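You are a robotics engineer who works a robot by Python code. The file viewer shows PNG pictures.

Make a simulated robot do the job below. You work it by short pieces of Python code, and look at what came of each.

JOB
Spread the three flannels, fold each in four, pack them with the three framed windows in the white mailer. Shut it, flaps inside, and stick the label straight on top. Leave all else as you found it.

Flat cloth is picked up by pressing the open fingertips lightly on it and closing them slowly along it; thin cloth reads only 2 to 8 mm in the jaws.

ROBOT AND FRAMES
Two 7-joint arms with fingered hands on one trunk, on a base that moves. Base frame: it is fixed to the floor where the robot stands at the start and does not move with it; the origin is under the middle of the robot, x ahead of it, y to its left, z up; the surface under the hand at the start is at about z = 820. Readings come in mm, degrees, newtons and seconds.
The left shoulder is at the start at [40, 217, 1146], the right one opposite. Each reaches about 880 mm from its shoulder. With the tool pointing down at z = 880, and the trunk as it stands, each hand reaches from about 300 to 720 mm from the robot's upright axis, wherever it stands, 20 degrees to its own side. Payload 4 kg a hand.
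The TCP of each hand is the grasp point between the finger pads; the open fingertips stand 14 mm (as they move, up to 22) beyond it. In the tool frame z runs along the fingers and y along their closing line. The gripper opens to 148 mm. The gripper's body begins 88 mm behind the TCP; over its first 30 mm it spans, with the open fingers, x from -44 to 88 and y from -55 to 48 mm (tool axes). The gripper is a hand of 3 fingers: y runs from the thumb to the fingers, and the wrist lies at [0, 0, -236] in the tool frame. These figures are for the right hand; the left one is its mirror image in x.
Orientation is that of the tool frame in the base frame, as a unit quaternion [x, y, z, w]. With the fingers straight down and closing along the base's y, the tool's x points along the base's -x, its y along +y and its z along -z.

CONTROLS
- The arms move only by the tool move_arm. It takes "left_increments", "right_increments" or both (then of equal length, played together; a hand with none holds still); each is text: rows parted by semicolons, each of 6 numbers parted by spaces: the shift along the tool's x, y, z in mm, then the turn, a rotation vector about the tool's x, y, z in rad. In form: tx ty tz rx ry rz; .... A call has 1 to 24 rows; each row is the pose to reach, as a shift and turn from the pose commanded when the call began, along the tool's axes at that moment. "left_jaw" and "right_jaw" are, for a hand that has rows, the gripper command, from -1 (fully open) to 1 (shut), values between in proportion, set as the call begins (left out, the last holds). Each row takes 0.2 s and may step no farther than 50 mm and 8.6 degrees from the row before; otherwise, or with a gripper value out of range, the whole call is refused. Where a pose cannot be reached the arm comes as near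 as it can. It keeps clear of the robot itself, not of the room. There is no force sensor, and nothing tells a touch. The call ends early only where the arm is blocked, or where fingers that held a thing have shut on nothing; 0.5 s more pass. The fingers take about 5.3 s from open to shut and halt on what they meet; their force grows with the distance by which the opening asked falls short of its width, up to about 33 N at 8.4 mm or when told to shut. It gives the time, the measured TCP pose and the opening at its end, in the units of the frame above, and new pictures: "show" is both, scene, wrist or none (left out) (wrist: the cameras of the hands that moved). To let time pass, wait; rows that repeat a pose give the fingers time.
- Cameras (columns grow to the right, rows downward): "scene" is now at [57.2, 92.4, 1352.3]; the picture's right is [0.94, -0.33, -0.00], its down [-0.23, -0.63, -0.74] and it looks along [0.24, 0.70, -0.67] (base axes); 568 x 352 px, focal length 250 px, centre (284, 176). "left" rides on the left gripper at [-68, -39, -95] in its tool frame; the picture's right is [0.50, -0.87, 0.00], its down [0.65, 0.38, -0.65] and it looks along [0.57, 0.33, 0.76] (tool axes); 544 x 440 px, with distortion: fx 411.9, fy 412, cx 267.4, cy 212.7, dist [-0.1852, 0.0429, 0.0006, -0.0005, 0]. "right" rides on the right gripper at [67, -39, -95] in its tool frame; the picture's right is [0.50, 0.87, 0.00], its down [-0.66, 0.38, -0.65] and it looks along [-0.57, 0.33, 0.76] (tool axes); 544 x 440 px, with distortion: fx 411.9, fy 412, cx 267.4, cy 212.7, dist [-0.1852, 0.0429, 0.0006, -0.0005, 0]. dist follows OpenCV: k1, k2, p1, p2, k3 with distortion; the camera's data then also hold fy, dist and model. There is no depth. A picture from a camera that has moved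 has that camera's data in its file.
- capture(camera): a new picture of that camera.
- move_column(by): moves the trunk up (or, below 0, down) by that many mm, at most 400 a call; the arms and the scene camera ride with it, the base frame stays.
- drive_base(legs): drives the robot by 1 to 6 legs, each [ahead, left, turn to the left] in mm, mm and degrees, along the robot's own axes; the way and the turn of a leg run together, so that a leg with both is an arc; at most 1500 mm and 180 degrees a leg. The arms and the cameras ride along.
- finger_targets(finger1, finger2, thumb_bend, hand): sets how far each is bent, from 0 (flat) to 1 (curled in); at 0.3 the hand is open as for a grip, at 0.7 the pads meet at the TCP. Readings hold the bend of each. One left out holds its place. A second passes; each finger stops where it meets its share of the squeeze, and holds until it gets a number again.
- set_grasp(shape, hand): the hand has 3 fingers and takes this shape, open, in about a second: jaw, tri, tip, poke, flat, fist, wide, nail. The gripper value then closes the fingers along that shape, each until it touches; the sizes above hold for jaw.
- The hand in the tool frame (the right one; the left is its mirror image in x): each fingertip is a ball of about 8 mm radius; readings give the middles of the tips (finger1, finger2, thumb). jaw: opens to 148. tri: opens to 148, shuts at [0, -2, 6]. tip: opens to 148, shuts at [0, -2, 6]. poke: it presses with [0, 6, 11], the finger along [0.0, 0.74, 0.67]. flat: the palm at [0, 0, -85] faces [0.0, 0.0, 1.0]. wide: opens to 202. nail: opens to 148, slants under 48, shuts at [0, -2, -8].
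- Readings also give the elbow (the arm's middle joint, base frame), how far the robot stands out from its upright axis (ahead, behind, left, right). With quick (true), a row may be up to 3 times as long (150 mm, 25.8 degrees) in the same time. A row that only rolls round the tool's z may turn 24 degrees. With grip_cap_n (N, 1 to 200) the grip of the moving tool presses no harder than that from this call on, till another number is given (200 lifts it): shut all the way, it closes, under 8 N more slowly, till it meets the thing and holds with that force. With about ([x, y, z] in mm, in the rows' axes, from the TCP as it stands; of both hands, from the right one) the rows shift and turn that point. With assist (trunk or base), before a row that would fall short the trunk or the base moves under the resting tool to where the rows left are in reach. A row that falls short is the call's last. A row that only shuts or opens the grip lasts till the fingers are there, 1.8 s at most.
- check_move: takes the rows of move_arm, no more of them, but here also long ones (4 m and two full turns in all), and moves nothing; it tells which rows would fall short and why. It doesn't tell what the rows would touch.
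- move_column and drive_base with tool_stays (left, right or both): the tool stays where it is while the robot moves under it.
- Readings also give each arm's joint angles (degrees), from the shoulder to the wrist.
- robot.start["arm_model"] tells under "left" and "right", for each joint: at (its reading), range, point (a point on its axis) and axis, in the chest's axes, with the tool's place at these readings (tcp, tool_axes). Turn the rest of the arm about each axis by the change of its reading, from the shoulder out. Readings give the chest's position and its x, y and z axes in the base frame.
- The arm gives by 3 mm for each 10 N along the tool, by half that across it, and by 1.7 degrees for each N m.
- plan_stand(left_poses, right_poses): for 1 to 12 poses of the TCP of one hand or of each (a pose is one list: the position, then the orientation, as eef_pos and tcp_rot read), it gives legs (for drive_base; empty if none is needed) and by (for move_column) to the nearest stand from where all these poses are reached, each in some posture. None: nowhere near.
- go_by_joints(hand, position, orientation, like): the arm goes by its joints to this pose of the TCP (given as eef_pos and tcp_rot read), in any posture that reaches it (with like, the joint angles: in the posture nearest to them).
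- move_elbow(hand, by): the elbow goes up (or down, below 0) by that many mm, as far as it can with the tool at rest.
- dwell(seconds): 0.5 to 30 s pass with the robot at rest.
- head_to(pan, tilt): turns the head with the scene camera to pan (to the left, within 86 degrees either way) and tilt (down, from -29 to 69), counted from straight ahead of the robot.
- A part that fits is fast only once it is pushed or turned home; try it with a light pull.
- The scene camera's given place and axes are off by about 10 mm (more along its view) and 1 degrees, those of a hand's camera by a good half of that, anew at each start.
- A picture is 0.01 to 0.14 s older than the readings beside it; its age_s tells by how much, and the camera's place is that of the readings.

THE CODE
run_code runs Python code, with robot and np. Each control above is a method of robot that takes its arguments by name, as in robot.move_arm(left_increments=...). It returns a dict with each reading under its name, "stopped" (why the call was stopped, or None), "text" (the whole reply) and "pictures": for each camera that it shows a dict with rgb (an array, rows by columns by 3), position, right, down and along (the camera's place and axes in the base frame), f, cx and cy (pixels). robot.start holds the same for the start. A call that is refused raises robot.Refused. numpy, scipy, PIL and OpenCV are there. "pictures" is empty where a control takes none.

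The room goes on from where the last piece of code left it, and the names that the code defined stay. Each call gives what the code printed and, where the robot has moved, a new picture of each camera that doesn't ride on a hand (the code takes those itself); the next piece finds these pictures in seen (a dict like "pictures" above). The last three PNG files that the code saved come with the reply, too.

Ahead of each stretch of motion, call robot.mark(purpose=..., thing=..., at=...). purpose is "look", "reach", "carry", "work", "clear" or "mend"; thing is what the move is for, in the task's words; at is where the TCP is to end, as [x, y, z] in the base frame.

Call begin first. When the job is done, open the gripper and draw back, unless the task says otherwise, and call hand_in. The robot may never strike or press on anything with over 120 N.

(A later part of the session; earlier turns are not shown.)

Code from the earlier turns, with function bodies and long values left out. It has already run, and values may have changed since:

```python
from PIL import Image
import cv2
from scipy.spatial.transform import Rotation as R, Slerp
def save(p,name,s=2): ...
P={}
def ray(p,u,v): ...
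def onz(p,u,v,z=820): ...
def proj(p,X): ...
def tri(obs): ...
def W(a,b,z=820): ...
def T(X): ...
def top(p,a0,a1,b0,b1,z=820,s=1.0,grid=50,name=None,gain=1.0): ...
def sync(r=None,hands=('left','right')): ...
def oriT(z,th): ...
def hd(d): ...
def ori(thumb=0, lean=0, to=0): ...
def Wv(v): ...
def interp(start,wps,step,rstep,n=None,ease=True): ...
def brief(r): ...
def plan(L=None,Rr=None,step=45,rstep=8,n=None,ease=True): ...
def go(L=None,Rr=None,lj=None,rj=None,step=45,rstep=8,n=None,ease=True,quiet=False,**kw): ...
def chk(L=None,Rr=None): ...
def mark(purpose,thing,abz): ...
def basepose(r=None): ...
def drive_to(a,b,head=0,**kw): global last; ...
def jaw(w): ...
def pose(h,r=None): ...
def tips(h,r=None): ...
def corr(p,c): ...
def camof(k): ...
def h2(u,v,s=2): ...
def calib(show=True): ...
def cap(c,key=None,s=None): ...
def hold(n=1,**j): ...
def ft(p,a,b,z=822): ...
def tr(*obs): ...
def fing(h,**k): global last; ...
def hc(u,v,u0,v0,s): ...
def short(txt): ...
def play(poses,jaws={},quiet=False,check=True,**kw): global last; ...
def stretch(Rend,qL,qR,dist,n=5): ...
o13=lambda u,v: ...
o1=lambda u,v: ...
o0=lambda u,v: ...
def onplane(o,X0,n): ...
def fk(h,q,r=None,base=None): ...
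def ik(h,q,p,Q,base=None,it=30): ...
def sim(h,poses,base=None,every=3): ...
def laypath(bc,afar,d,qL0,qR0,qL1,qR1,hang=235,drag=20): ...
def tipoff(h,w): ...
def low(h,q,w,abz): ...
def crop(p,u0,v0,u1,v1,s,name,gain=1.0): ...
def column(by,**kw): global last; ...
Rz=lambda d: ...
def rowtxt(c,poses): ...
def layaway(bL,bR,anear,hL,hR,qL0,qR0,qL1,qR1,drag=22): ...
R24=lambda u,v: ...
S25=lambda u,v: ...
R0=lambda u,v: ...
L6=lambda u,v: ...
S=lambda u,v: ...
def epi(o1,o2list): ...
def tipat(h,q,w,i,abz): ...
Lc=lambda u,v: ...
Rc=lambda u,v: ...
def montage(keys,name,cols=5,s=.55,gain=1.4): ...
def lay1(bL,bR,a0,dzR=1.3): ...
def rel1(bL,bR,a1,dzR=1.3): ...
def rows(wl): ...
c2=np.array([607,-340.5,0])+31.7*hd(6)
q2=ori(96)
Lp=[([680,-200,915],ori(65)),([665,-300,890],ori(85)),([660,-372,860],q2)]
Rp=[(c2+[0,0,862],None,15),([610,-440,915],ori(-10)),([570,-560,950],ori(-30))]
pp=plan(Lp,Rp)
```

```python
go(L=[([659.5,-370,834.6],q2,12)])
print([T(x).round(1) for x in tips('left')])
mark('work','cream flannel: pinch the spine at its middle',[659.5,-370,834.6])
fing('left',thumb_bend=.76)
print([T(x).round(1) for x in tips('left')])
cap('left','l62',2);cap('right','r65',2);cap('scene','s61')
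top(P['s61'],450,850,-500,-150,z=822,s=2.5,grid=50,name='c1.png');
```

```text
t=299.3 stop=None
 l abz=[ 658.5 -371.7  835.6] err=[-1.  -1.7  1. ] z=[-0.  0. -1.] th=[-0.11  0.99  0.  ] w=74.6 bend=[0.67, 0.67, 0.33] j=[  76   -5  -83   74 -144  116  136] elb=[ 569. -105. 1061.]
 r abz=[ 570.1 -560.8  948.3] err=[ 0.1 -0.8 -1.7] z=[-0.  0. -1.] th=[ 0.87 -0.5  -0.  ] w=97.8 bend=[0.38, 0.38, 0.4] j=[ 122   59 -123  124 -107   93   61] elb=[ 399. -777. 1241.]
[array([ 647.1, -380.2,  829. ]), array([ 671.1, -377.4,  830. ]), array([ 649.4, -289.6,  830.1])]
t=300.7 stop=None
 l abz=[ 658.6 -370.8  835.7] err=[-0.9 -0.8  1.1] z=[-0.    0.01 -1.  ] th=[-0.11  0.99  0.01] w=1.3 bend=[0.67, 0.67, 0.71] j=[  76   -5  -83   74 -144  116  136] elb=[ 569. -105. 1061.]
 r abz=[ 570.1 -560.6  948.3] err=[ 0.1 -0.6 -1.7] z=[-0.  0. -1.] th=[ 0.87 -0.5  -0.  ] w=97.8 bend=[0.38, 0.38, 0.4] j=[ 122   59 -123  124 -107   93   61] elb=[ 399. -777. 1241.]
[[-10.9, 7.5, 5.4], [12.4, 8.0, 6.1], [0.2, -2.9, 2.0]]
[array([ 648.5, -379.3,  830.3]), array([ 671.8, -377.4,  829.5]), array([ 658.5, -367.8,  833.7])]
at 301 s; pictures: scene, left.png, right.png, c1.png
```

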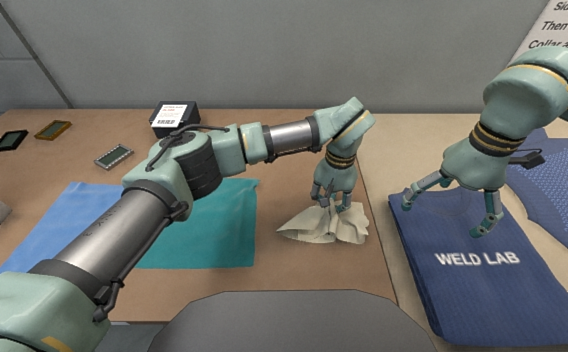

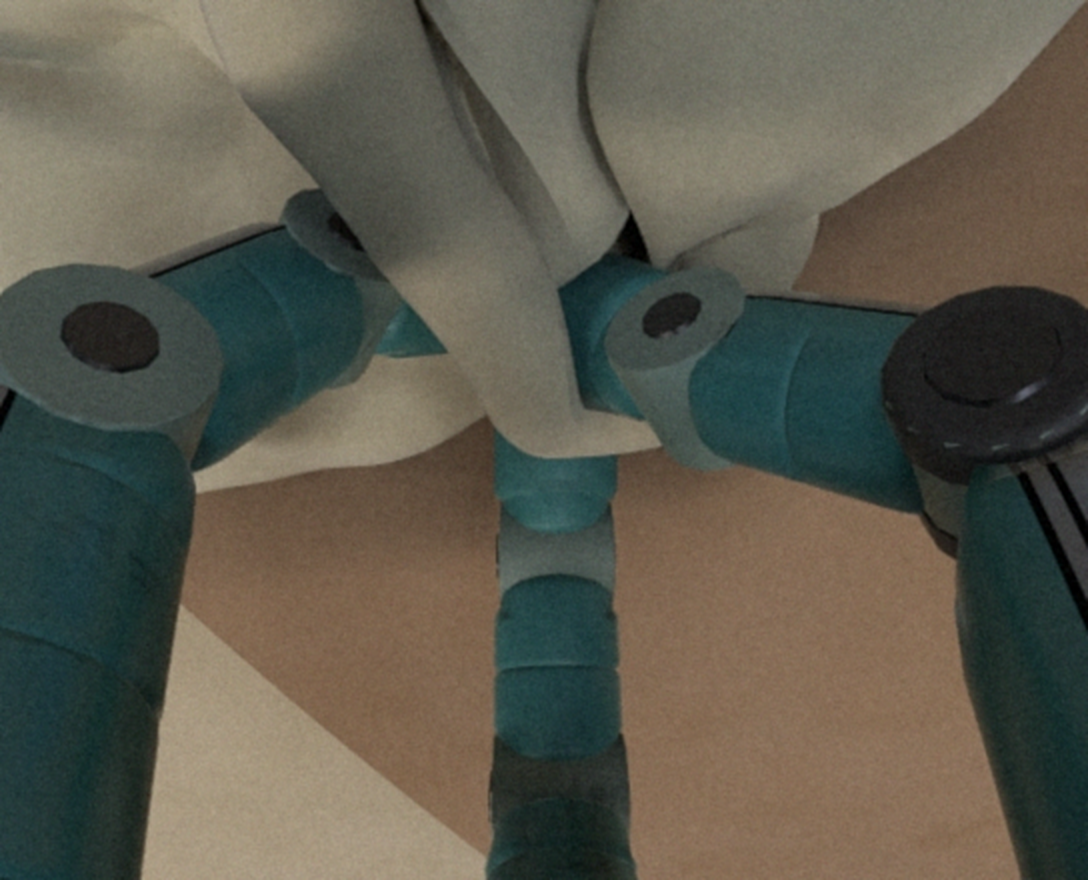

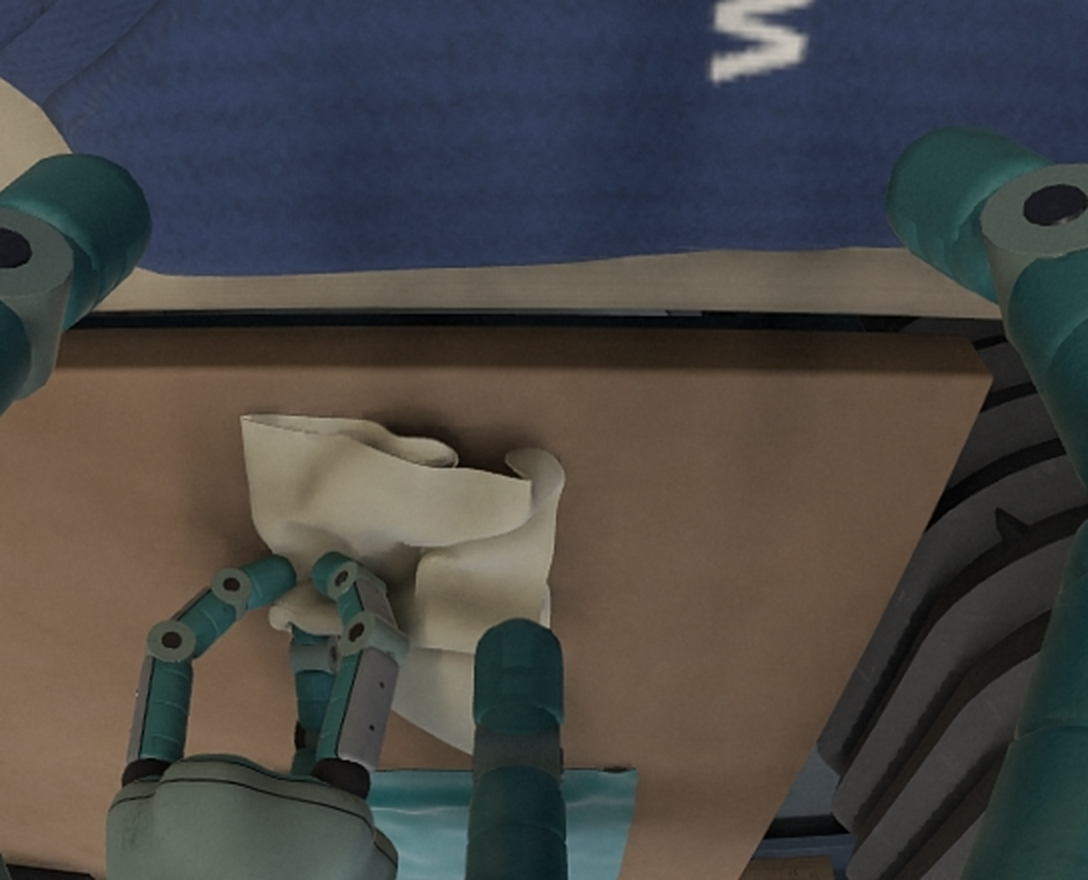

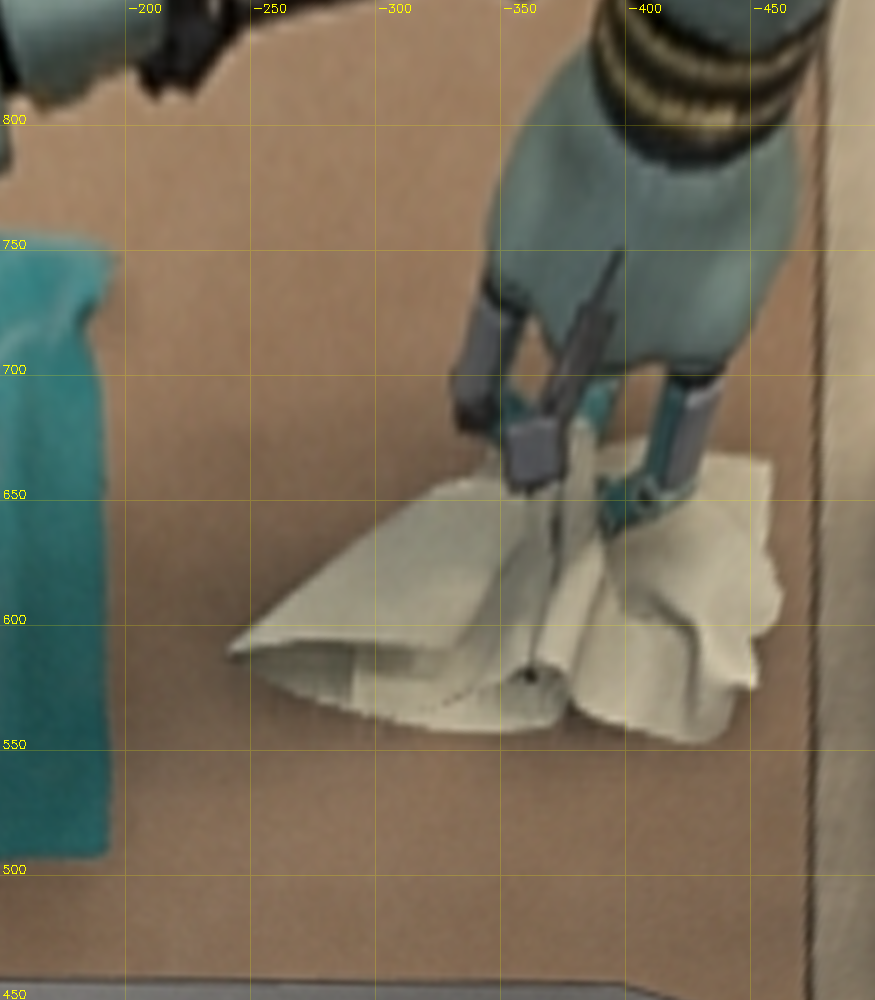

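```python
mark('work','cream flannel: lift by the middle of the spine',[640,-350,1000])
go(L=[([658,-368,860],None,12),([645,-355,940],None,28),([640,-350,1000],None,28)])
cap('left','l63',2);cap('right','r66',2);cap('scene','s62',2)
```

```text
t=303.3 stop=None
 l abz=[ 639.7 -351.1  999.5] err=[-0.3 -1.1 -0.5] z=[-0.  0. -1.] th=[-0.1   0.99  0.  ] w=1.3 bend=[0.66, 0.66, 0.73] j=[  94   -2  -77   82 -134  129  134] elb=[ 581.  -83. 1175.]
 r abz=[ 570.4 -560.8  948.1] err=[ 0.4 -0.8 -1.9] z=[-0.  0. -1.] th=[ 0.87 -0.5  -0.  ] w=97.8 bend=[0.38, 0.38, 0.4] j=[ 122   59 -123  124 -107   93   61] elb=[ 399. -777. 1241.]
at 305 s; pictures: scene, left.png, right.png, scene.png
```

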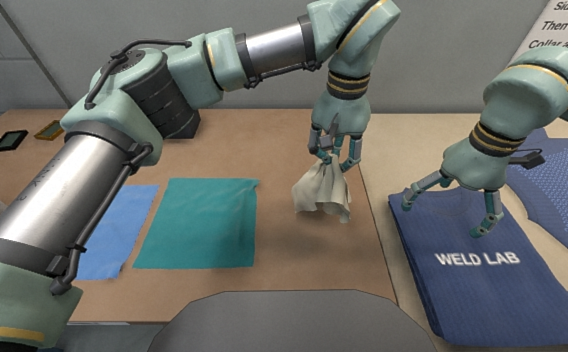

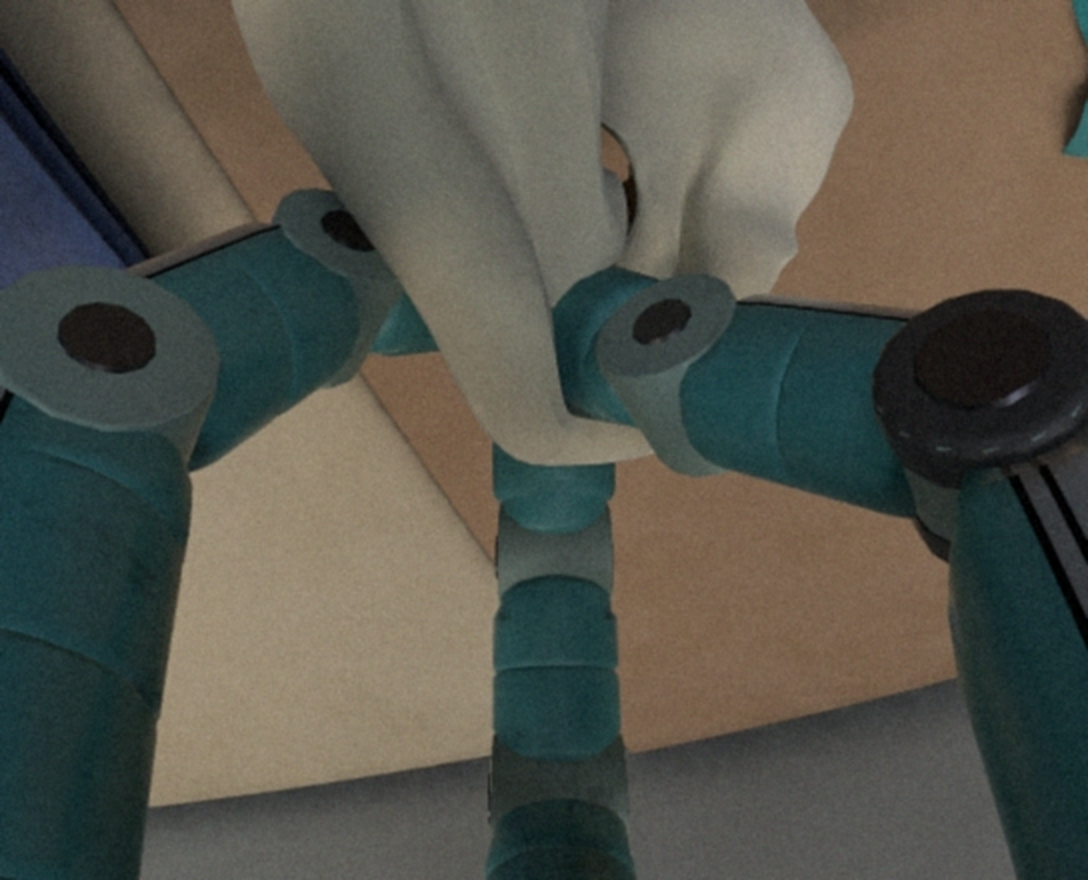

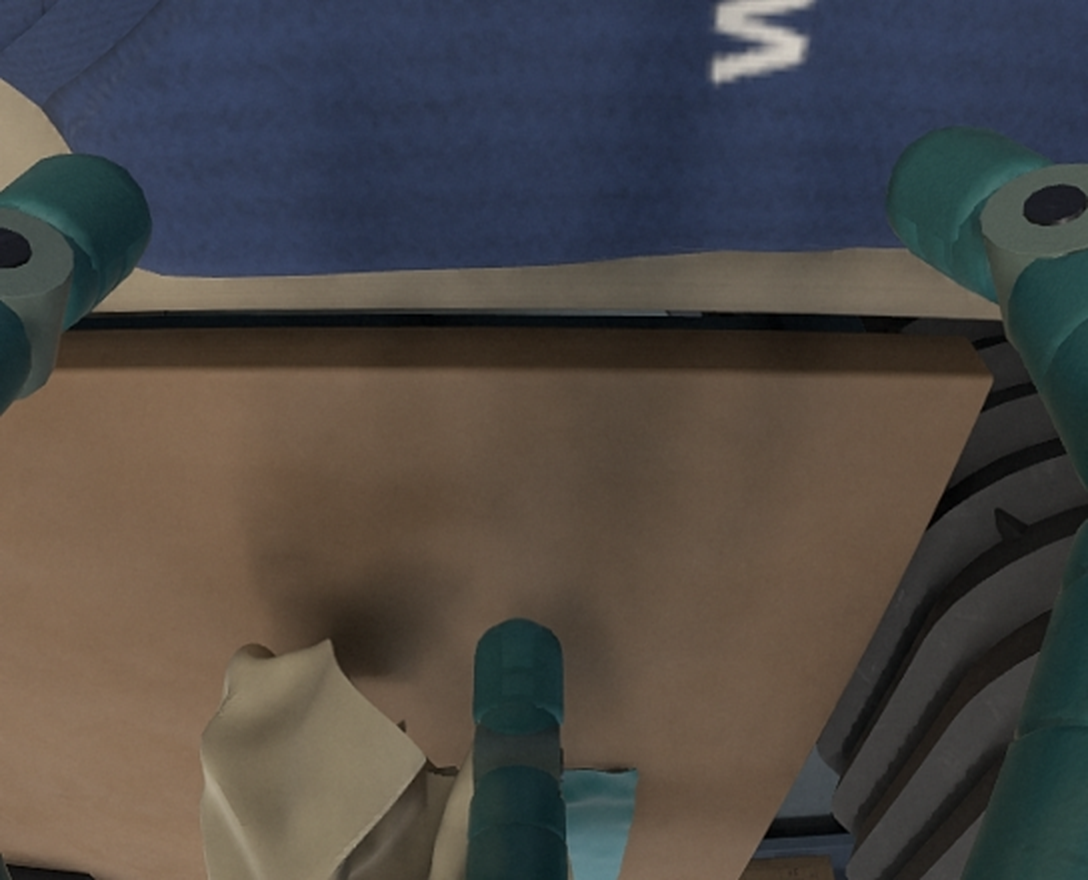

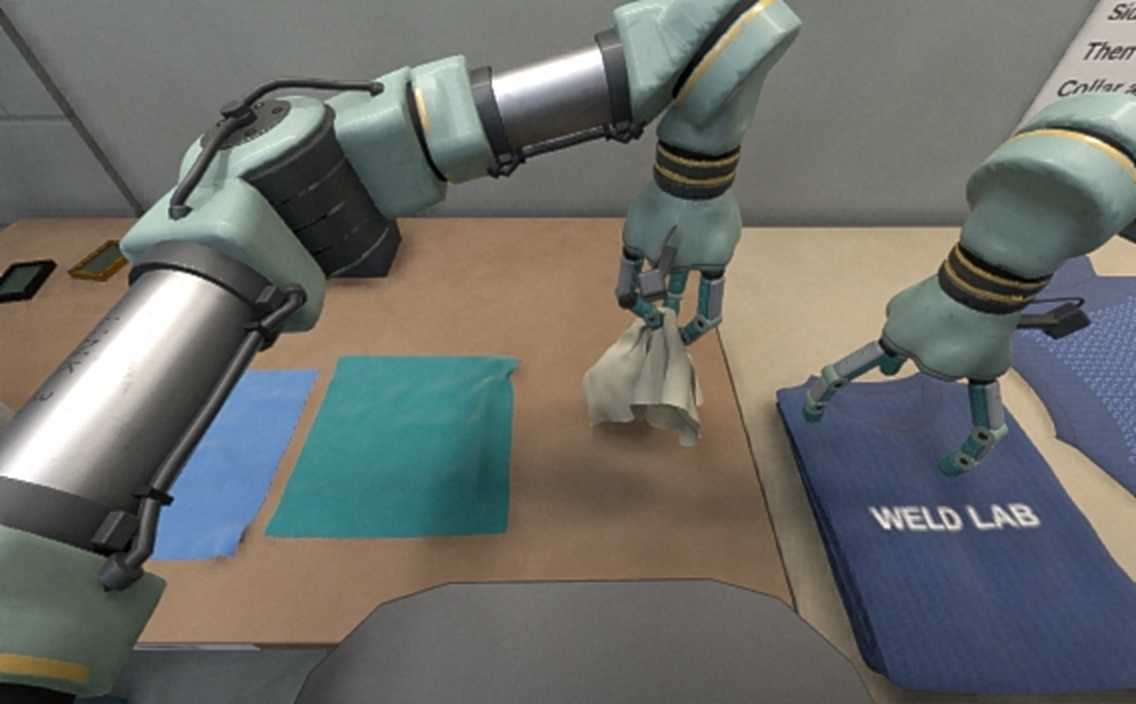

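```python
crop(P['s62'],280,135,370,235,9,'c1.png',1.15)
crop(P['r66'],80,300,260,440,5,'c2.png',1.7);
```

```text
at 305 s; pictures: c1.png, c2.png
```

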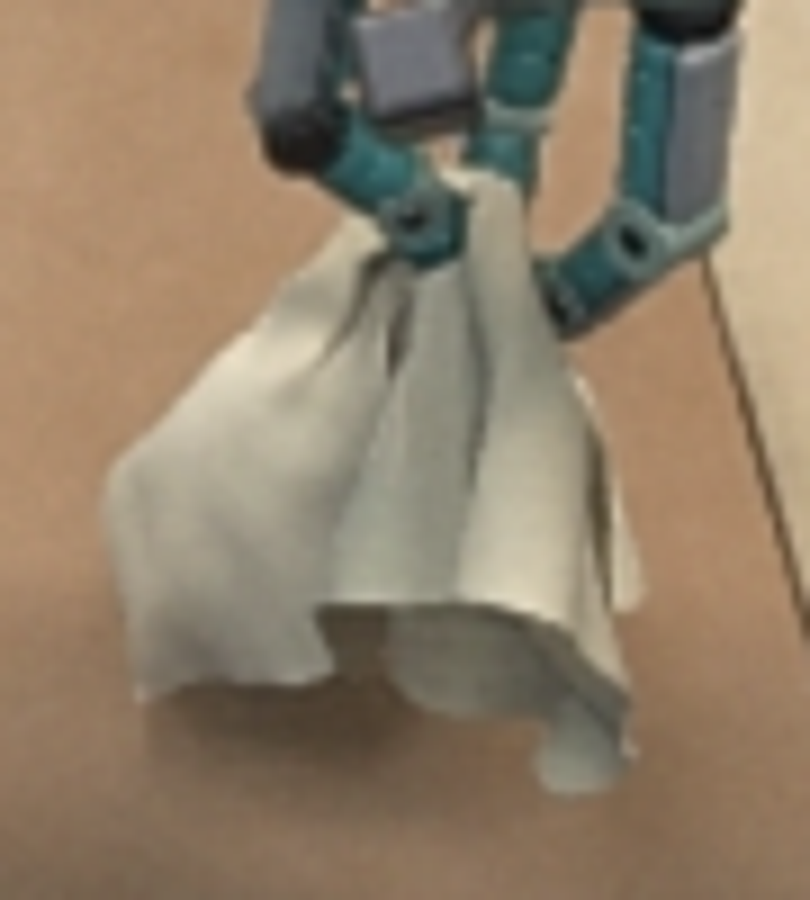

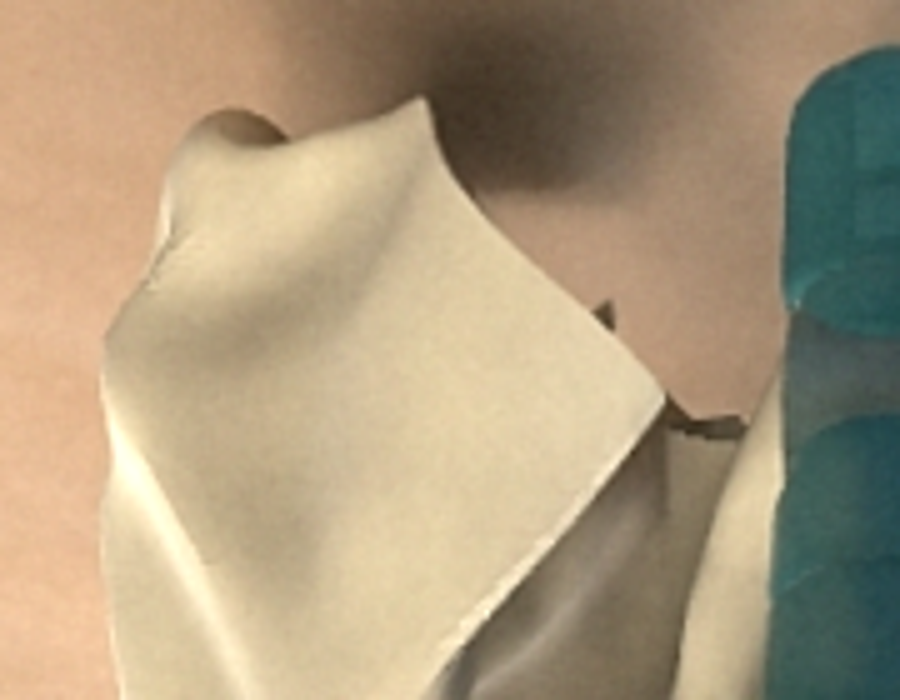

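```python
S={'a':(580,795),'b':(637,752),'c':(628,700),'d':(640,600),'e':(140,697),'f':(110,480),'g':(332,675),'h':(320,605),'i':(540,770)}
Rr_={'A':(425,97),'B':(665,398),'C':(230,110),'D':(105,345),'E':(610,302),'F':(160,240)}
for k,uv in S.items():
    for m,w in Rr_.items():
        X,e=tri([(P['s62'],*hc(*uv,280,135,9)),(P['r66'],*hc(*w,80,300,5))])
        err=np.abs(e[0]).max()
        if err<2.5: print(k,m,T(X).round(),'err',err,'d %.0f'%np.linalg.norm(T(X)-[640,-355,995]))
```

```text
d A [ 632. -412.  880.] err 1.7 d 129
d B [ 601. -399.  918.] err 0.4 d 97
d E [ 609. -403.  907.] err 0.2 d 105
e B [ 617. -286.  861.] err 0.9 d 153
e E [ 629. -287.  842.] err 0.7 d 168
f F [ 720. -284.  826.] err 1.8 d 200
g B [ 609. -332.  883.] err 1.5 d 119
g E [ 619. -334.  867.] err 1.3 d 131
h A [ 659. -339.  833.] err 0.8 d 164
h B [ 616. -331.  888.] err 2.4 d 113
at 305 s; pictures: none, as the robot has not moved
```

```python
qR=ori(-90,70,90)
Lp=[([610,-300,1100],ori(90))]; Rp=[([590,-500,975],ori(-60,35,90)),([610,-450,985],qR)]
pp=plan(Lp,Rp); sim('left',pp['left'],every=100); sim('right',pp['right'],every=4)
for h in pp: 
    p_,q_=pp[h][-1]; print(h,'cam',T(p_+q_.apply([67 if h=='right' else -68,-39,-95])).round())
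```

```text
l 0 [ 639. -348. 1004.] q [  94   -1  -77   83 -134  129  133] e0 elb [ 582.  -82. 1176.] wr [ 639. -348. 1240.]
l 12 [ 610. -300. 1100.] q [ 105    6  -74   89 -127  137  126] e0 elb [ 570.  -39. 1246.] wr [ 610. -300. 1336.]
r 0 [ 572. -555.  952.] q [ 121   59 -121  122 -104   92   62] e0 elb [ 402. -781. 1236.] wr [ 575. -567. 1187.]
r 4 [ 585. -515.  969.] q [ 113   65 -112  115  -85   80   71] e0 elb [ 381. -802. 1199.] wr [ 592. -620. 1180.]
r 8 [ 598. -479.  979.] q [ 101   68 -106  108  -61   69   75] e0 elb [ 375. -809. 1164.] wr [ 608. -658. 1132.]
r 12 [ 610. -450.  985.] q [  88   68 -102  105  -36   60   73] e0 elb [ 375. -809. 1130.] wr [ 610. -671. 1066.]
left cam [ 542. -261. 1195.]
right cam [ 543. -553.  981.]
at 305 s; pictures: none, as the robot has not moved
```

```python
Lp=[([610,-300,1100],ori(30))]
mark('mend','cream flannel: take the right end of its spine',[610,-450,985])
go(Lp,Rp,rj=jaw(70))
cap('left','l64',2);cap('right','r67',2);cap('scene','s63',2)
```

```text
t=308.1 stop=None
 l abz=[ 609.8 -300.7 1099. ] err=[-0.2 -0.7 -1. ] z=[-0. -0. -1.] th=[ 0.87  0.5  -0.  ] w=1.3 bend=[0.66, 0.66, 0.73] j=[ 109    7  -80   90 -116  128   71] elb=[ 562.  -30. 1269.]
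 r abz=[ 610.6 -450.4  983.4] err=[ 0.6 -0.4 -1.6] z=[-0.    0.94 -0.34] th=[ 0.   -0.34 -0.94] w=68.9 bend=[0.51, 0.51, 0.51] j=[  88   69 -103  105  -35   60   72] elb=[ 371. -806. 1133.]
at 308 s; pictures: scene, left.png, right.png, scene.png
```

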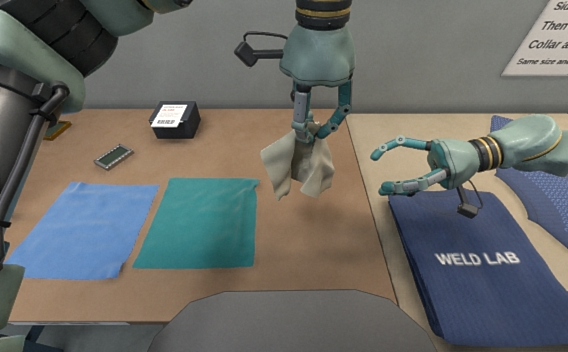

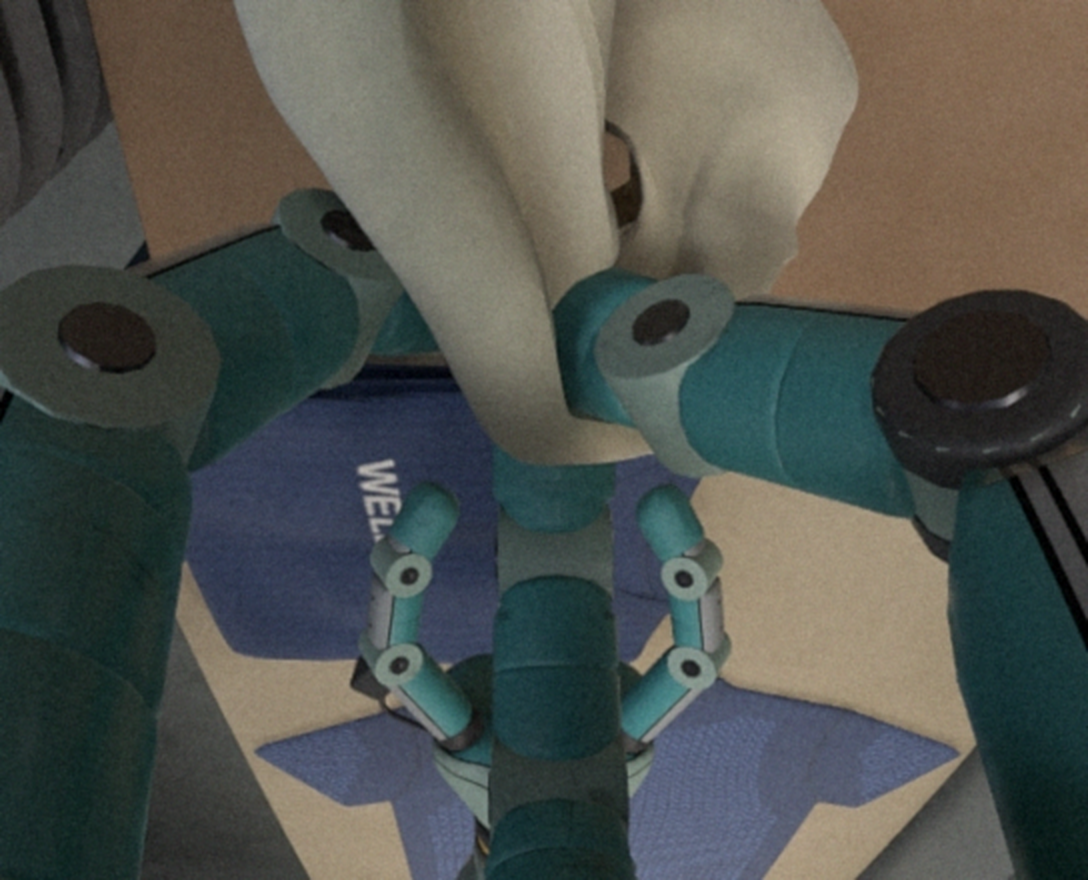

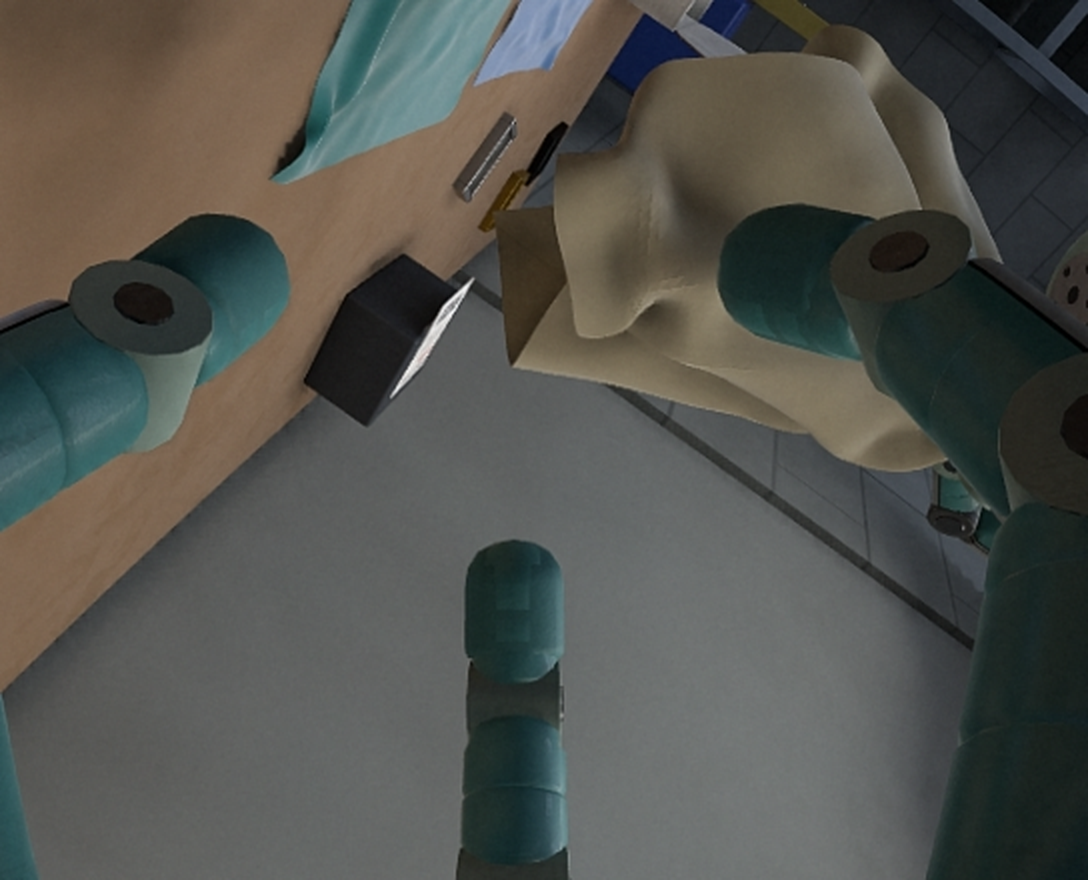

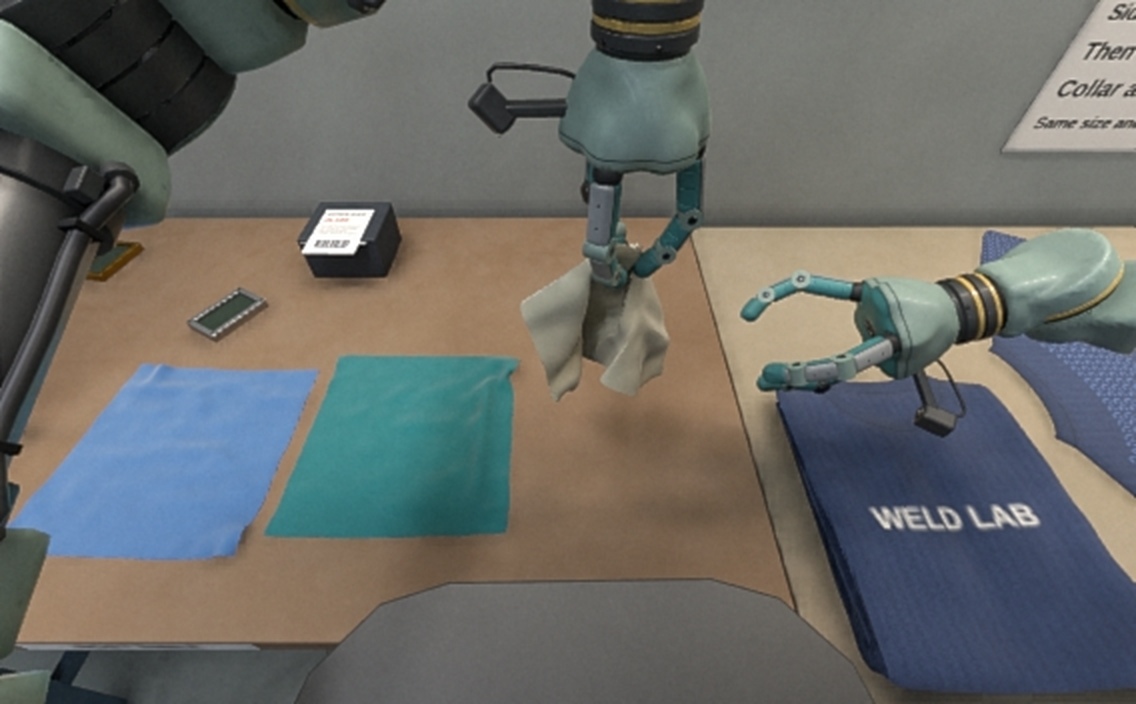

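```python
def upview(p,X,f=900,W_=700,H_=700,gain=1.3,name=None):
    # virtual upright camera at p's place looking at table-frame point X
    o=np.array(p['position']); al=Wv(X)-o; al/=np.linalg.norm(al); r=np.cross(al,[0,0,1]); r/=np.linalg.norm(r); d=np.cross(al,r)
    uu,vv=np.meshgrid(np.arange(W_)-W_/2,np.arange(H_)-H_/2)
    D=al+uu[...,None]*r/f+vv[...,None]*d/f
    uv=proj(p,o+200*D).astype(np.float32)
    im=np.clip(cv2.remap(p['rgb'],uv[...,0],uv[...,1],cv2.INTER_CUBIC)*gain,0,255).astype(np.uint8)
    if name: Image.fromarray(im).save(name)
    return dict(p=p,uv=uv,im=im)
def vo(V,u,v): return (V['p'],*V['uv'][int(v),int(u)].astype(float))
V1=upview(P['r67'],[610,-305,1010],f=950,W_=800,H_=800,gain=1.7,name='c1.png')
V2=upview(P['s63'],[610,-295,1020],f=1900,W_=800,H_=800,gain=1.2,name='c2.png')
```

```text
at 308 s; pictures: c1.png, c2.png
```

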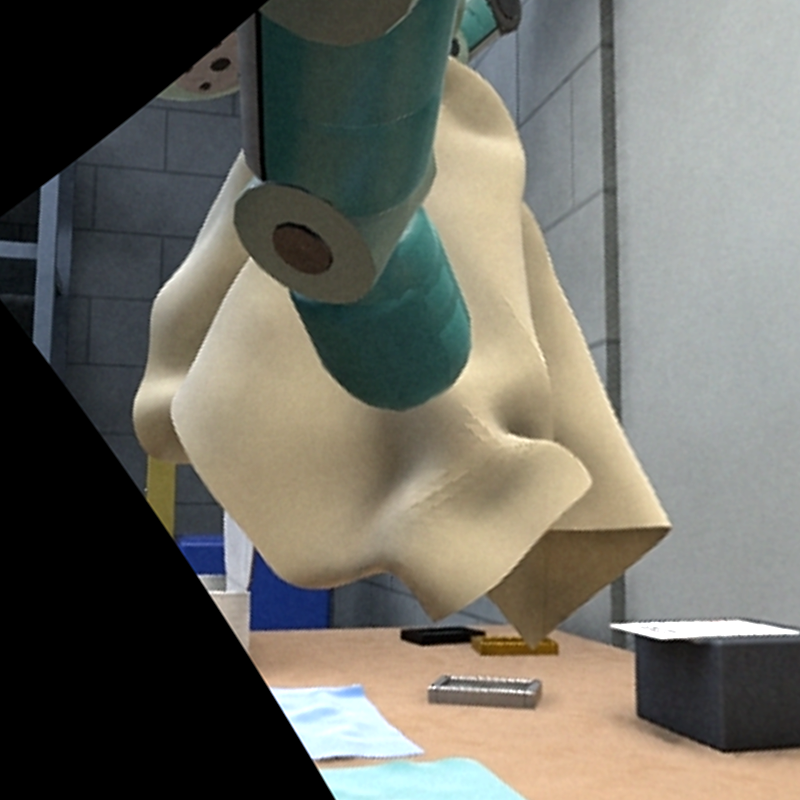

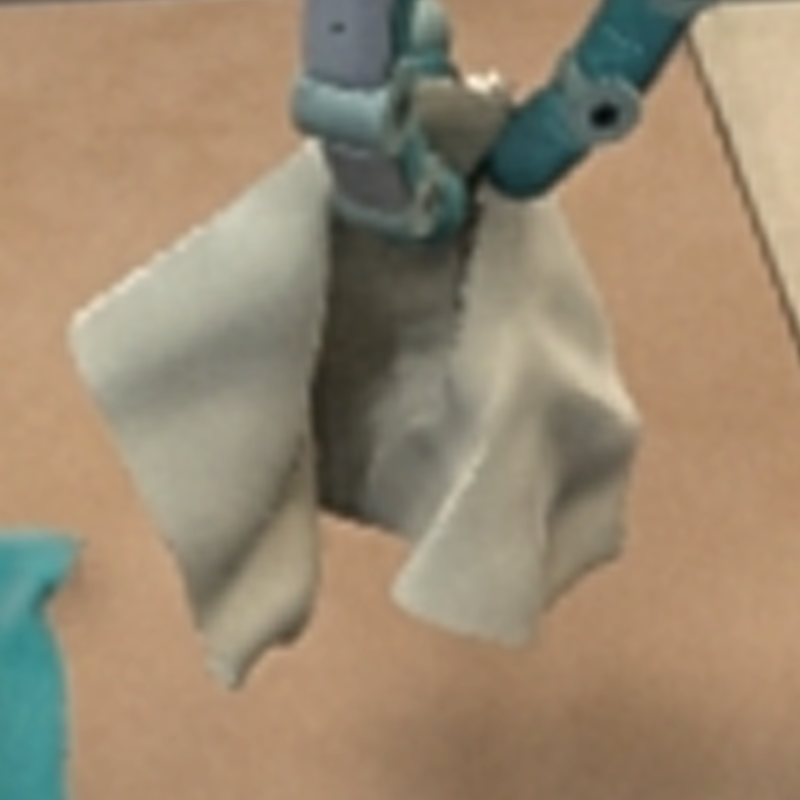

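```python
A1={'loop':(590,485),'tip':(435,620),'low':(305,585),'side':(175,410),'far':(670,528),'fartip':(535,648),'back':(150,460),'notch':(385,570)}
A2={'r':(638,425),'rb':(620,555),'b':(530,645),'bl':(393,595),'K1':(235,690),'K1b':(300,640),'M1':(72,330),'v':(420,540)}
Hh=np.array([610,-300,1095])
for k,uv in A1.items():
    for m,w in A2.items():
        X,e=tri([vo(V1,*uv),vo(V2,*w)]); err=np.abs(e[1]).max()
        if err<1.6: print(k,m,T(X).round(),'err',err,'d %.0f'%np.linalg.norm(T(X)-Hh))
```

```text
tip rb [ 605. -352.  958.] err 0.7 d 146
tip v [ 622. -302.  952.] err 0.6 d 143
low b [ 580. -324.  962.] err 0.9 d 138
low K1b [ 591. -267.  958.] err 0.6 d 142
side b [ 549. -317. 1003.] err 1.0 d 111
side K1b [ 552. -266. 1009.] err 0.8 d 109
back K1 [ 548. -251.  996.] err 0.3 d 127
notch rb [ 595. -349.  969.] err 1.1 d 136
notch v [ 609. -300.  966.] err 1.1 d 129
at 308 s; pictures: none, as the robot has not moved
```

```python
qR=ori(-90,80,90)
mark('mend','cream flannel: take a corner',[600,-400,975])
go([([650,-300,1100],ori(-45))],[([600,-410,972],qR)],rj=jaw(50))
cap('right','r68',2);cap('scene','s64')
V1=upview(P['r68'],[600,-310,985],f=900,W_=800,H_=800,gain=1.7,name='c1.png')
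V2=upview(P['s64'],[630,-320,1010],f=1900,W_=800,H_=800,gain=1.2,name='c2.png')
```

```text
t=311.1 stop=None
 l abz=[ 650.  -301.3 1098.7] err=[-0.  -1.3 -1.3] z=[-0. -0. -1.] th=[ 0.71 -0.71 -0.  ] w=1.3 bend=[0.66, 0.66, 0.73] j=[ 114    6  -90   80 -106  118   -9] elb=[ 552.  -39. 1295.]
 r abz=[ 600.6 -410.8  969.9] err=[ 0.6 -0.8 -2.1] z=[-0.    0.98 -0.18] th=[-0.   -0.18 -0.98] w=50.2 bend=[0.56, 0.56, 0.56] j=[ 77  66 -98 107 -23  54  62] elb=[ 383. -798. 1101.]
at 312 s; pictures: scene, right.png, c1.png, c2.png
```

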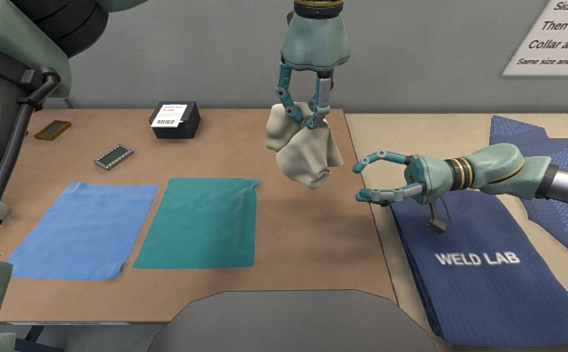

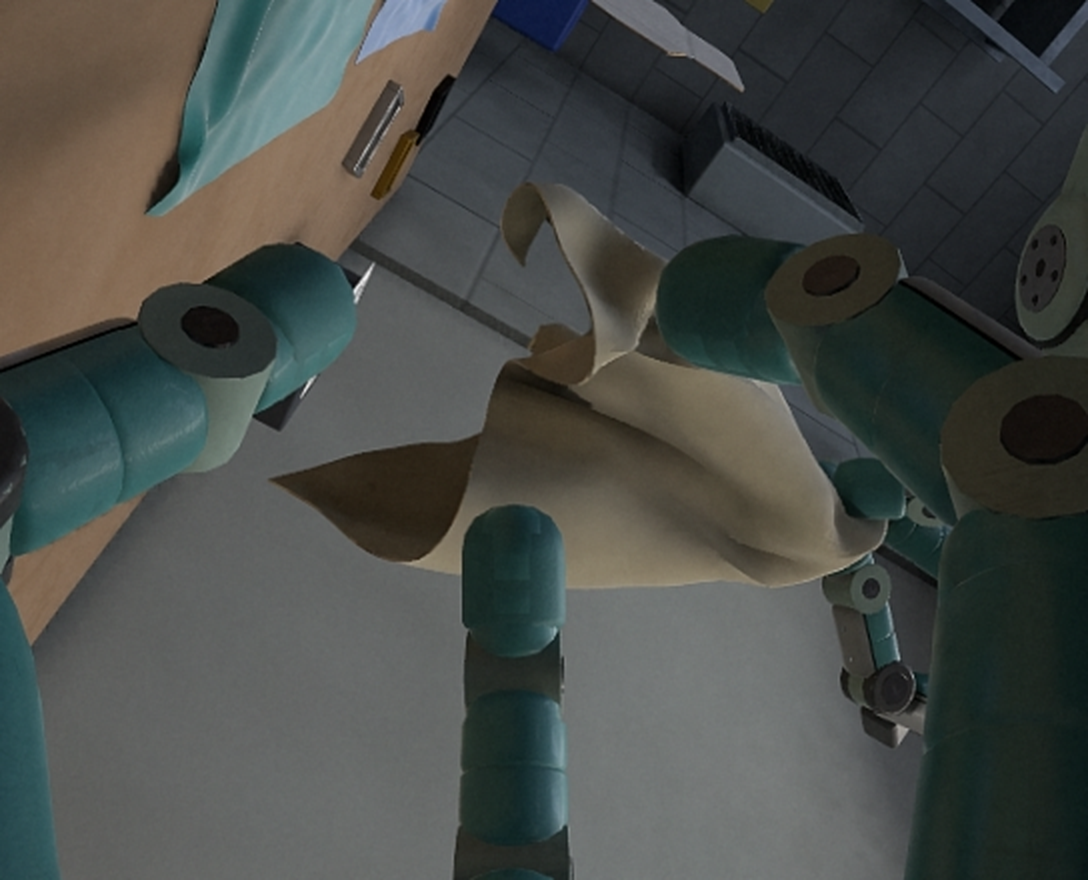

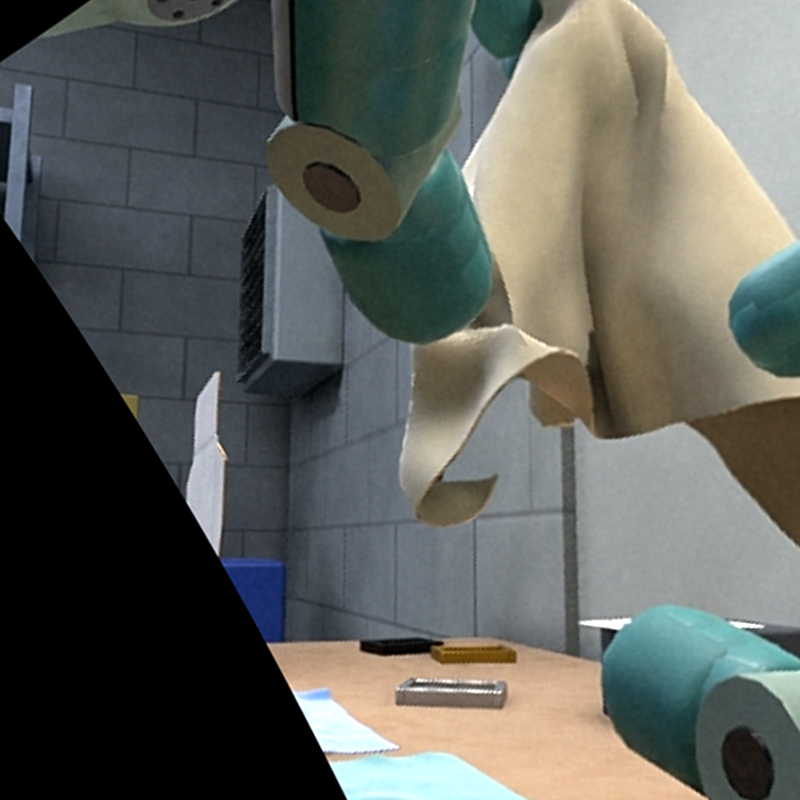

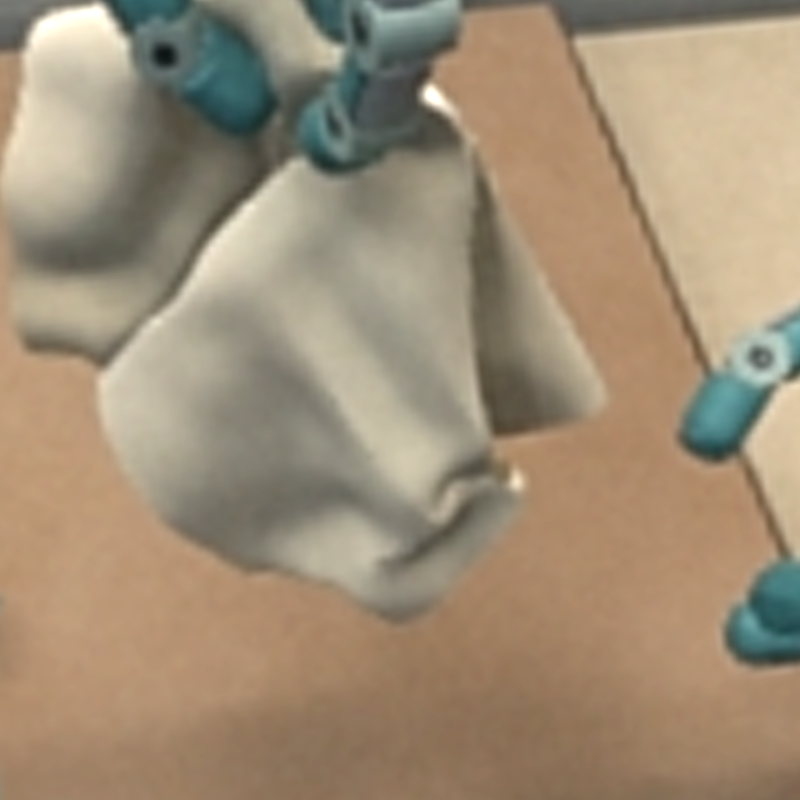

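```python
def moved(p,p0,th0,p1,th1):
    # camera p (taken with holder at p0, th0) as if the holder had been at p1, th1
    Rr=R.from_rotvec([0,0,np.radians(th1-th0)]); q=dict(p)
    q['position']=Wv(p1)+Rr.apply(np.array(p['position'])-Wv(p0))
    for k in('right','down','along'): q[k]=Rr.apply(p[k])
    return q
m67=moved(P['r67'],[609.8,-300.7,1099],30,[650,-301.3,1098.7],-45)
tr((P['r68'],*h2(271,481)),(m67,*h2(495,212)))
tr((P['r68'],*h2(420,563)),(m67,*h2(513,366)))
tr((P['r68'],*h2(420,563)),vo(V2,603,405))
tr((P['r68'],*h2(512,362)),vo(V2,495,435))
tr(vo(V1,440,525),vo(V2,400,622))
tr(vo(V1,580,355),vo(V2,522,485))
```

```text
[ 702.3 -345.5  936.9] [[0.7, 0.5], [-0.5, -0.4]]
[ 666.4 -380.3  976.7] [[-0.9, -0.6], [0.5, 0.5]]
[ 658.1 -384.5  973.6] [[-1.9, -7.8], [1.1, -1.3]]
[ 635.9 -344.6  979.1] [[3.0, 12.3], [-1.4, 2.7]]
[ 606.2 -315.8  954.9] [[-0.5, -3.2], [0.2, -0.7]]
[ 620.9 -351.4  986.7] [[-1.5, -7.0], [0.8, -1.4]]
at 312 s; pictures: none, as the robot has not moved
```

```python
rel=R.from_rotvec([0,0,np.radians(25)]).apply(np.array([702.3,-345.5,936.9])-[650,-301.3,1098.7])
K=np.array([600,-301.3,1098.7])+rel; print(K)
g=K+[-6,-4,13]
go([([600,-300,1100],ori(-20))],[([640,-400,945],qR),(g+[0,-45,-8],qR)],rj=jaw(56),quiet=True)
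go(Rr=[(g,qR,14)])
print([T(x).round(1) for x in tips('right')])
cap('right','r69',2);cap('scene','s65',2)
```

```text
[ 666.07962443 -319.2558691   936.9       ]
t=315.2 stop=None
 l abz=[ 599.5 -300.5 1098.7] err=[-0.5 -0.5 -1.3] z=[-0.  0. -1.] th=[ 0.94 -0.34 -0.  ] w=1.3 bend=[0.66, 0.66, 0.73] j=[ 112    7  -83   92 -110  122   26] elb=[ 556.  -27. 1285.]
 r abz=[ 661.2 -323.9  947.9] err=[ 1.1 -0.7 -2. ] z=[-0.    0.98 -0.18] th=[-0.   -0.18 -0.98] w=55.6 bend=[0.55, 0.55, 0.55] j=[ 76  50 -96  98 -21  46  65] elb=[ 462. -737. 1076.]
[array([ 630.7, -314.5,  965.2]), array([ 691.9, -314. ,  964.5]), array([ 661.1, -324.9,  911.3])]
at 316 s; pictures: scene, right.png, scene.png
```

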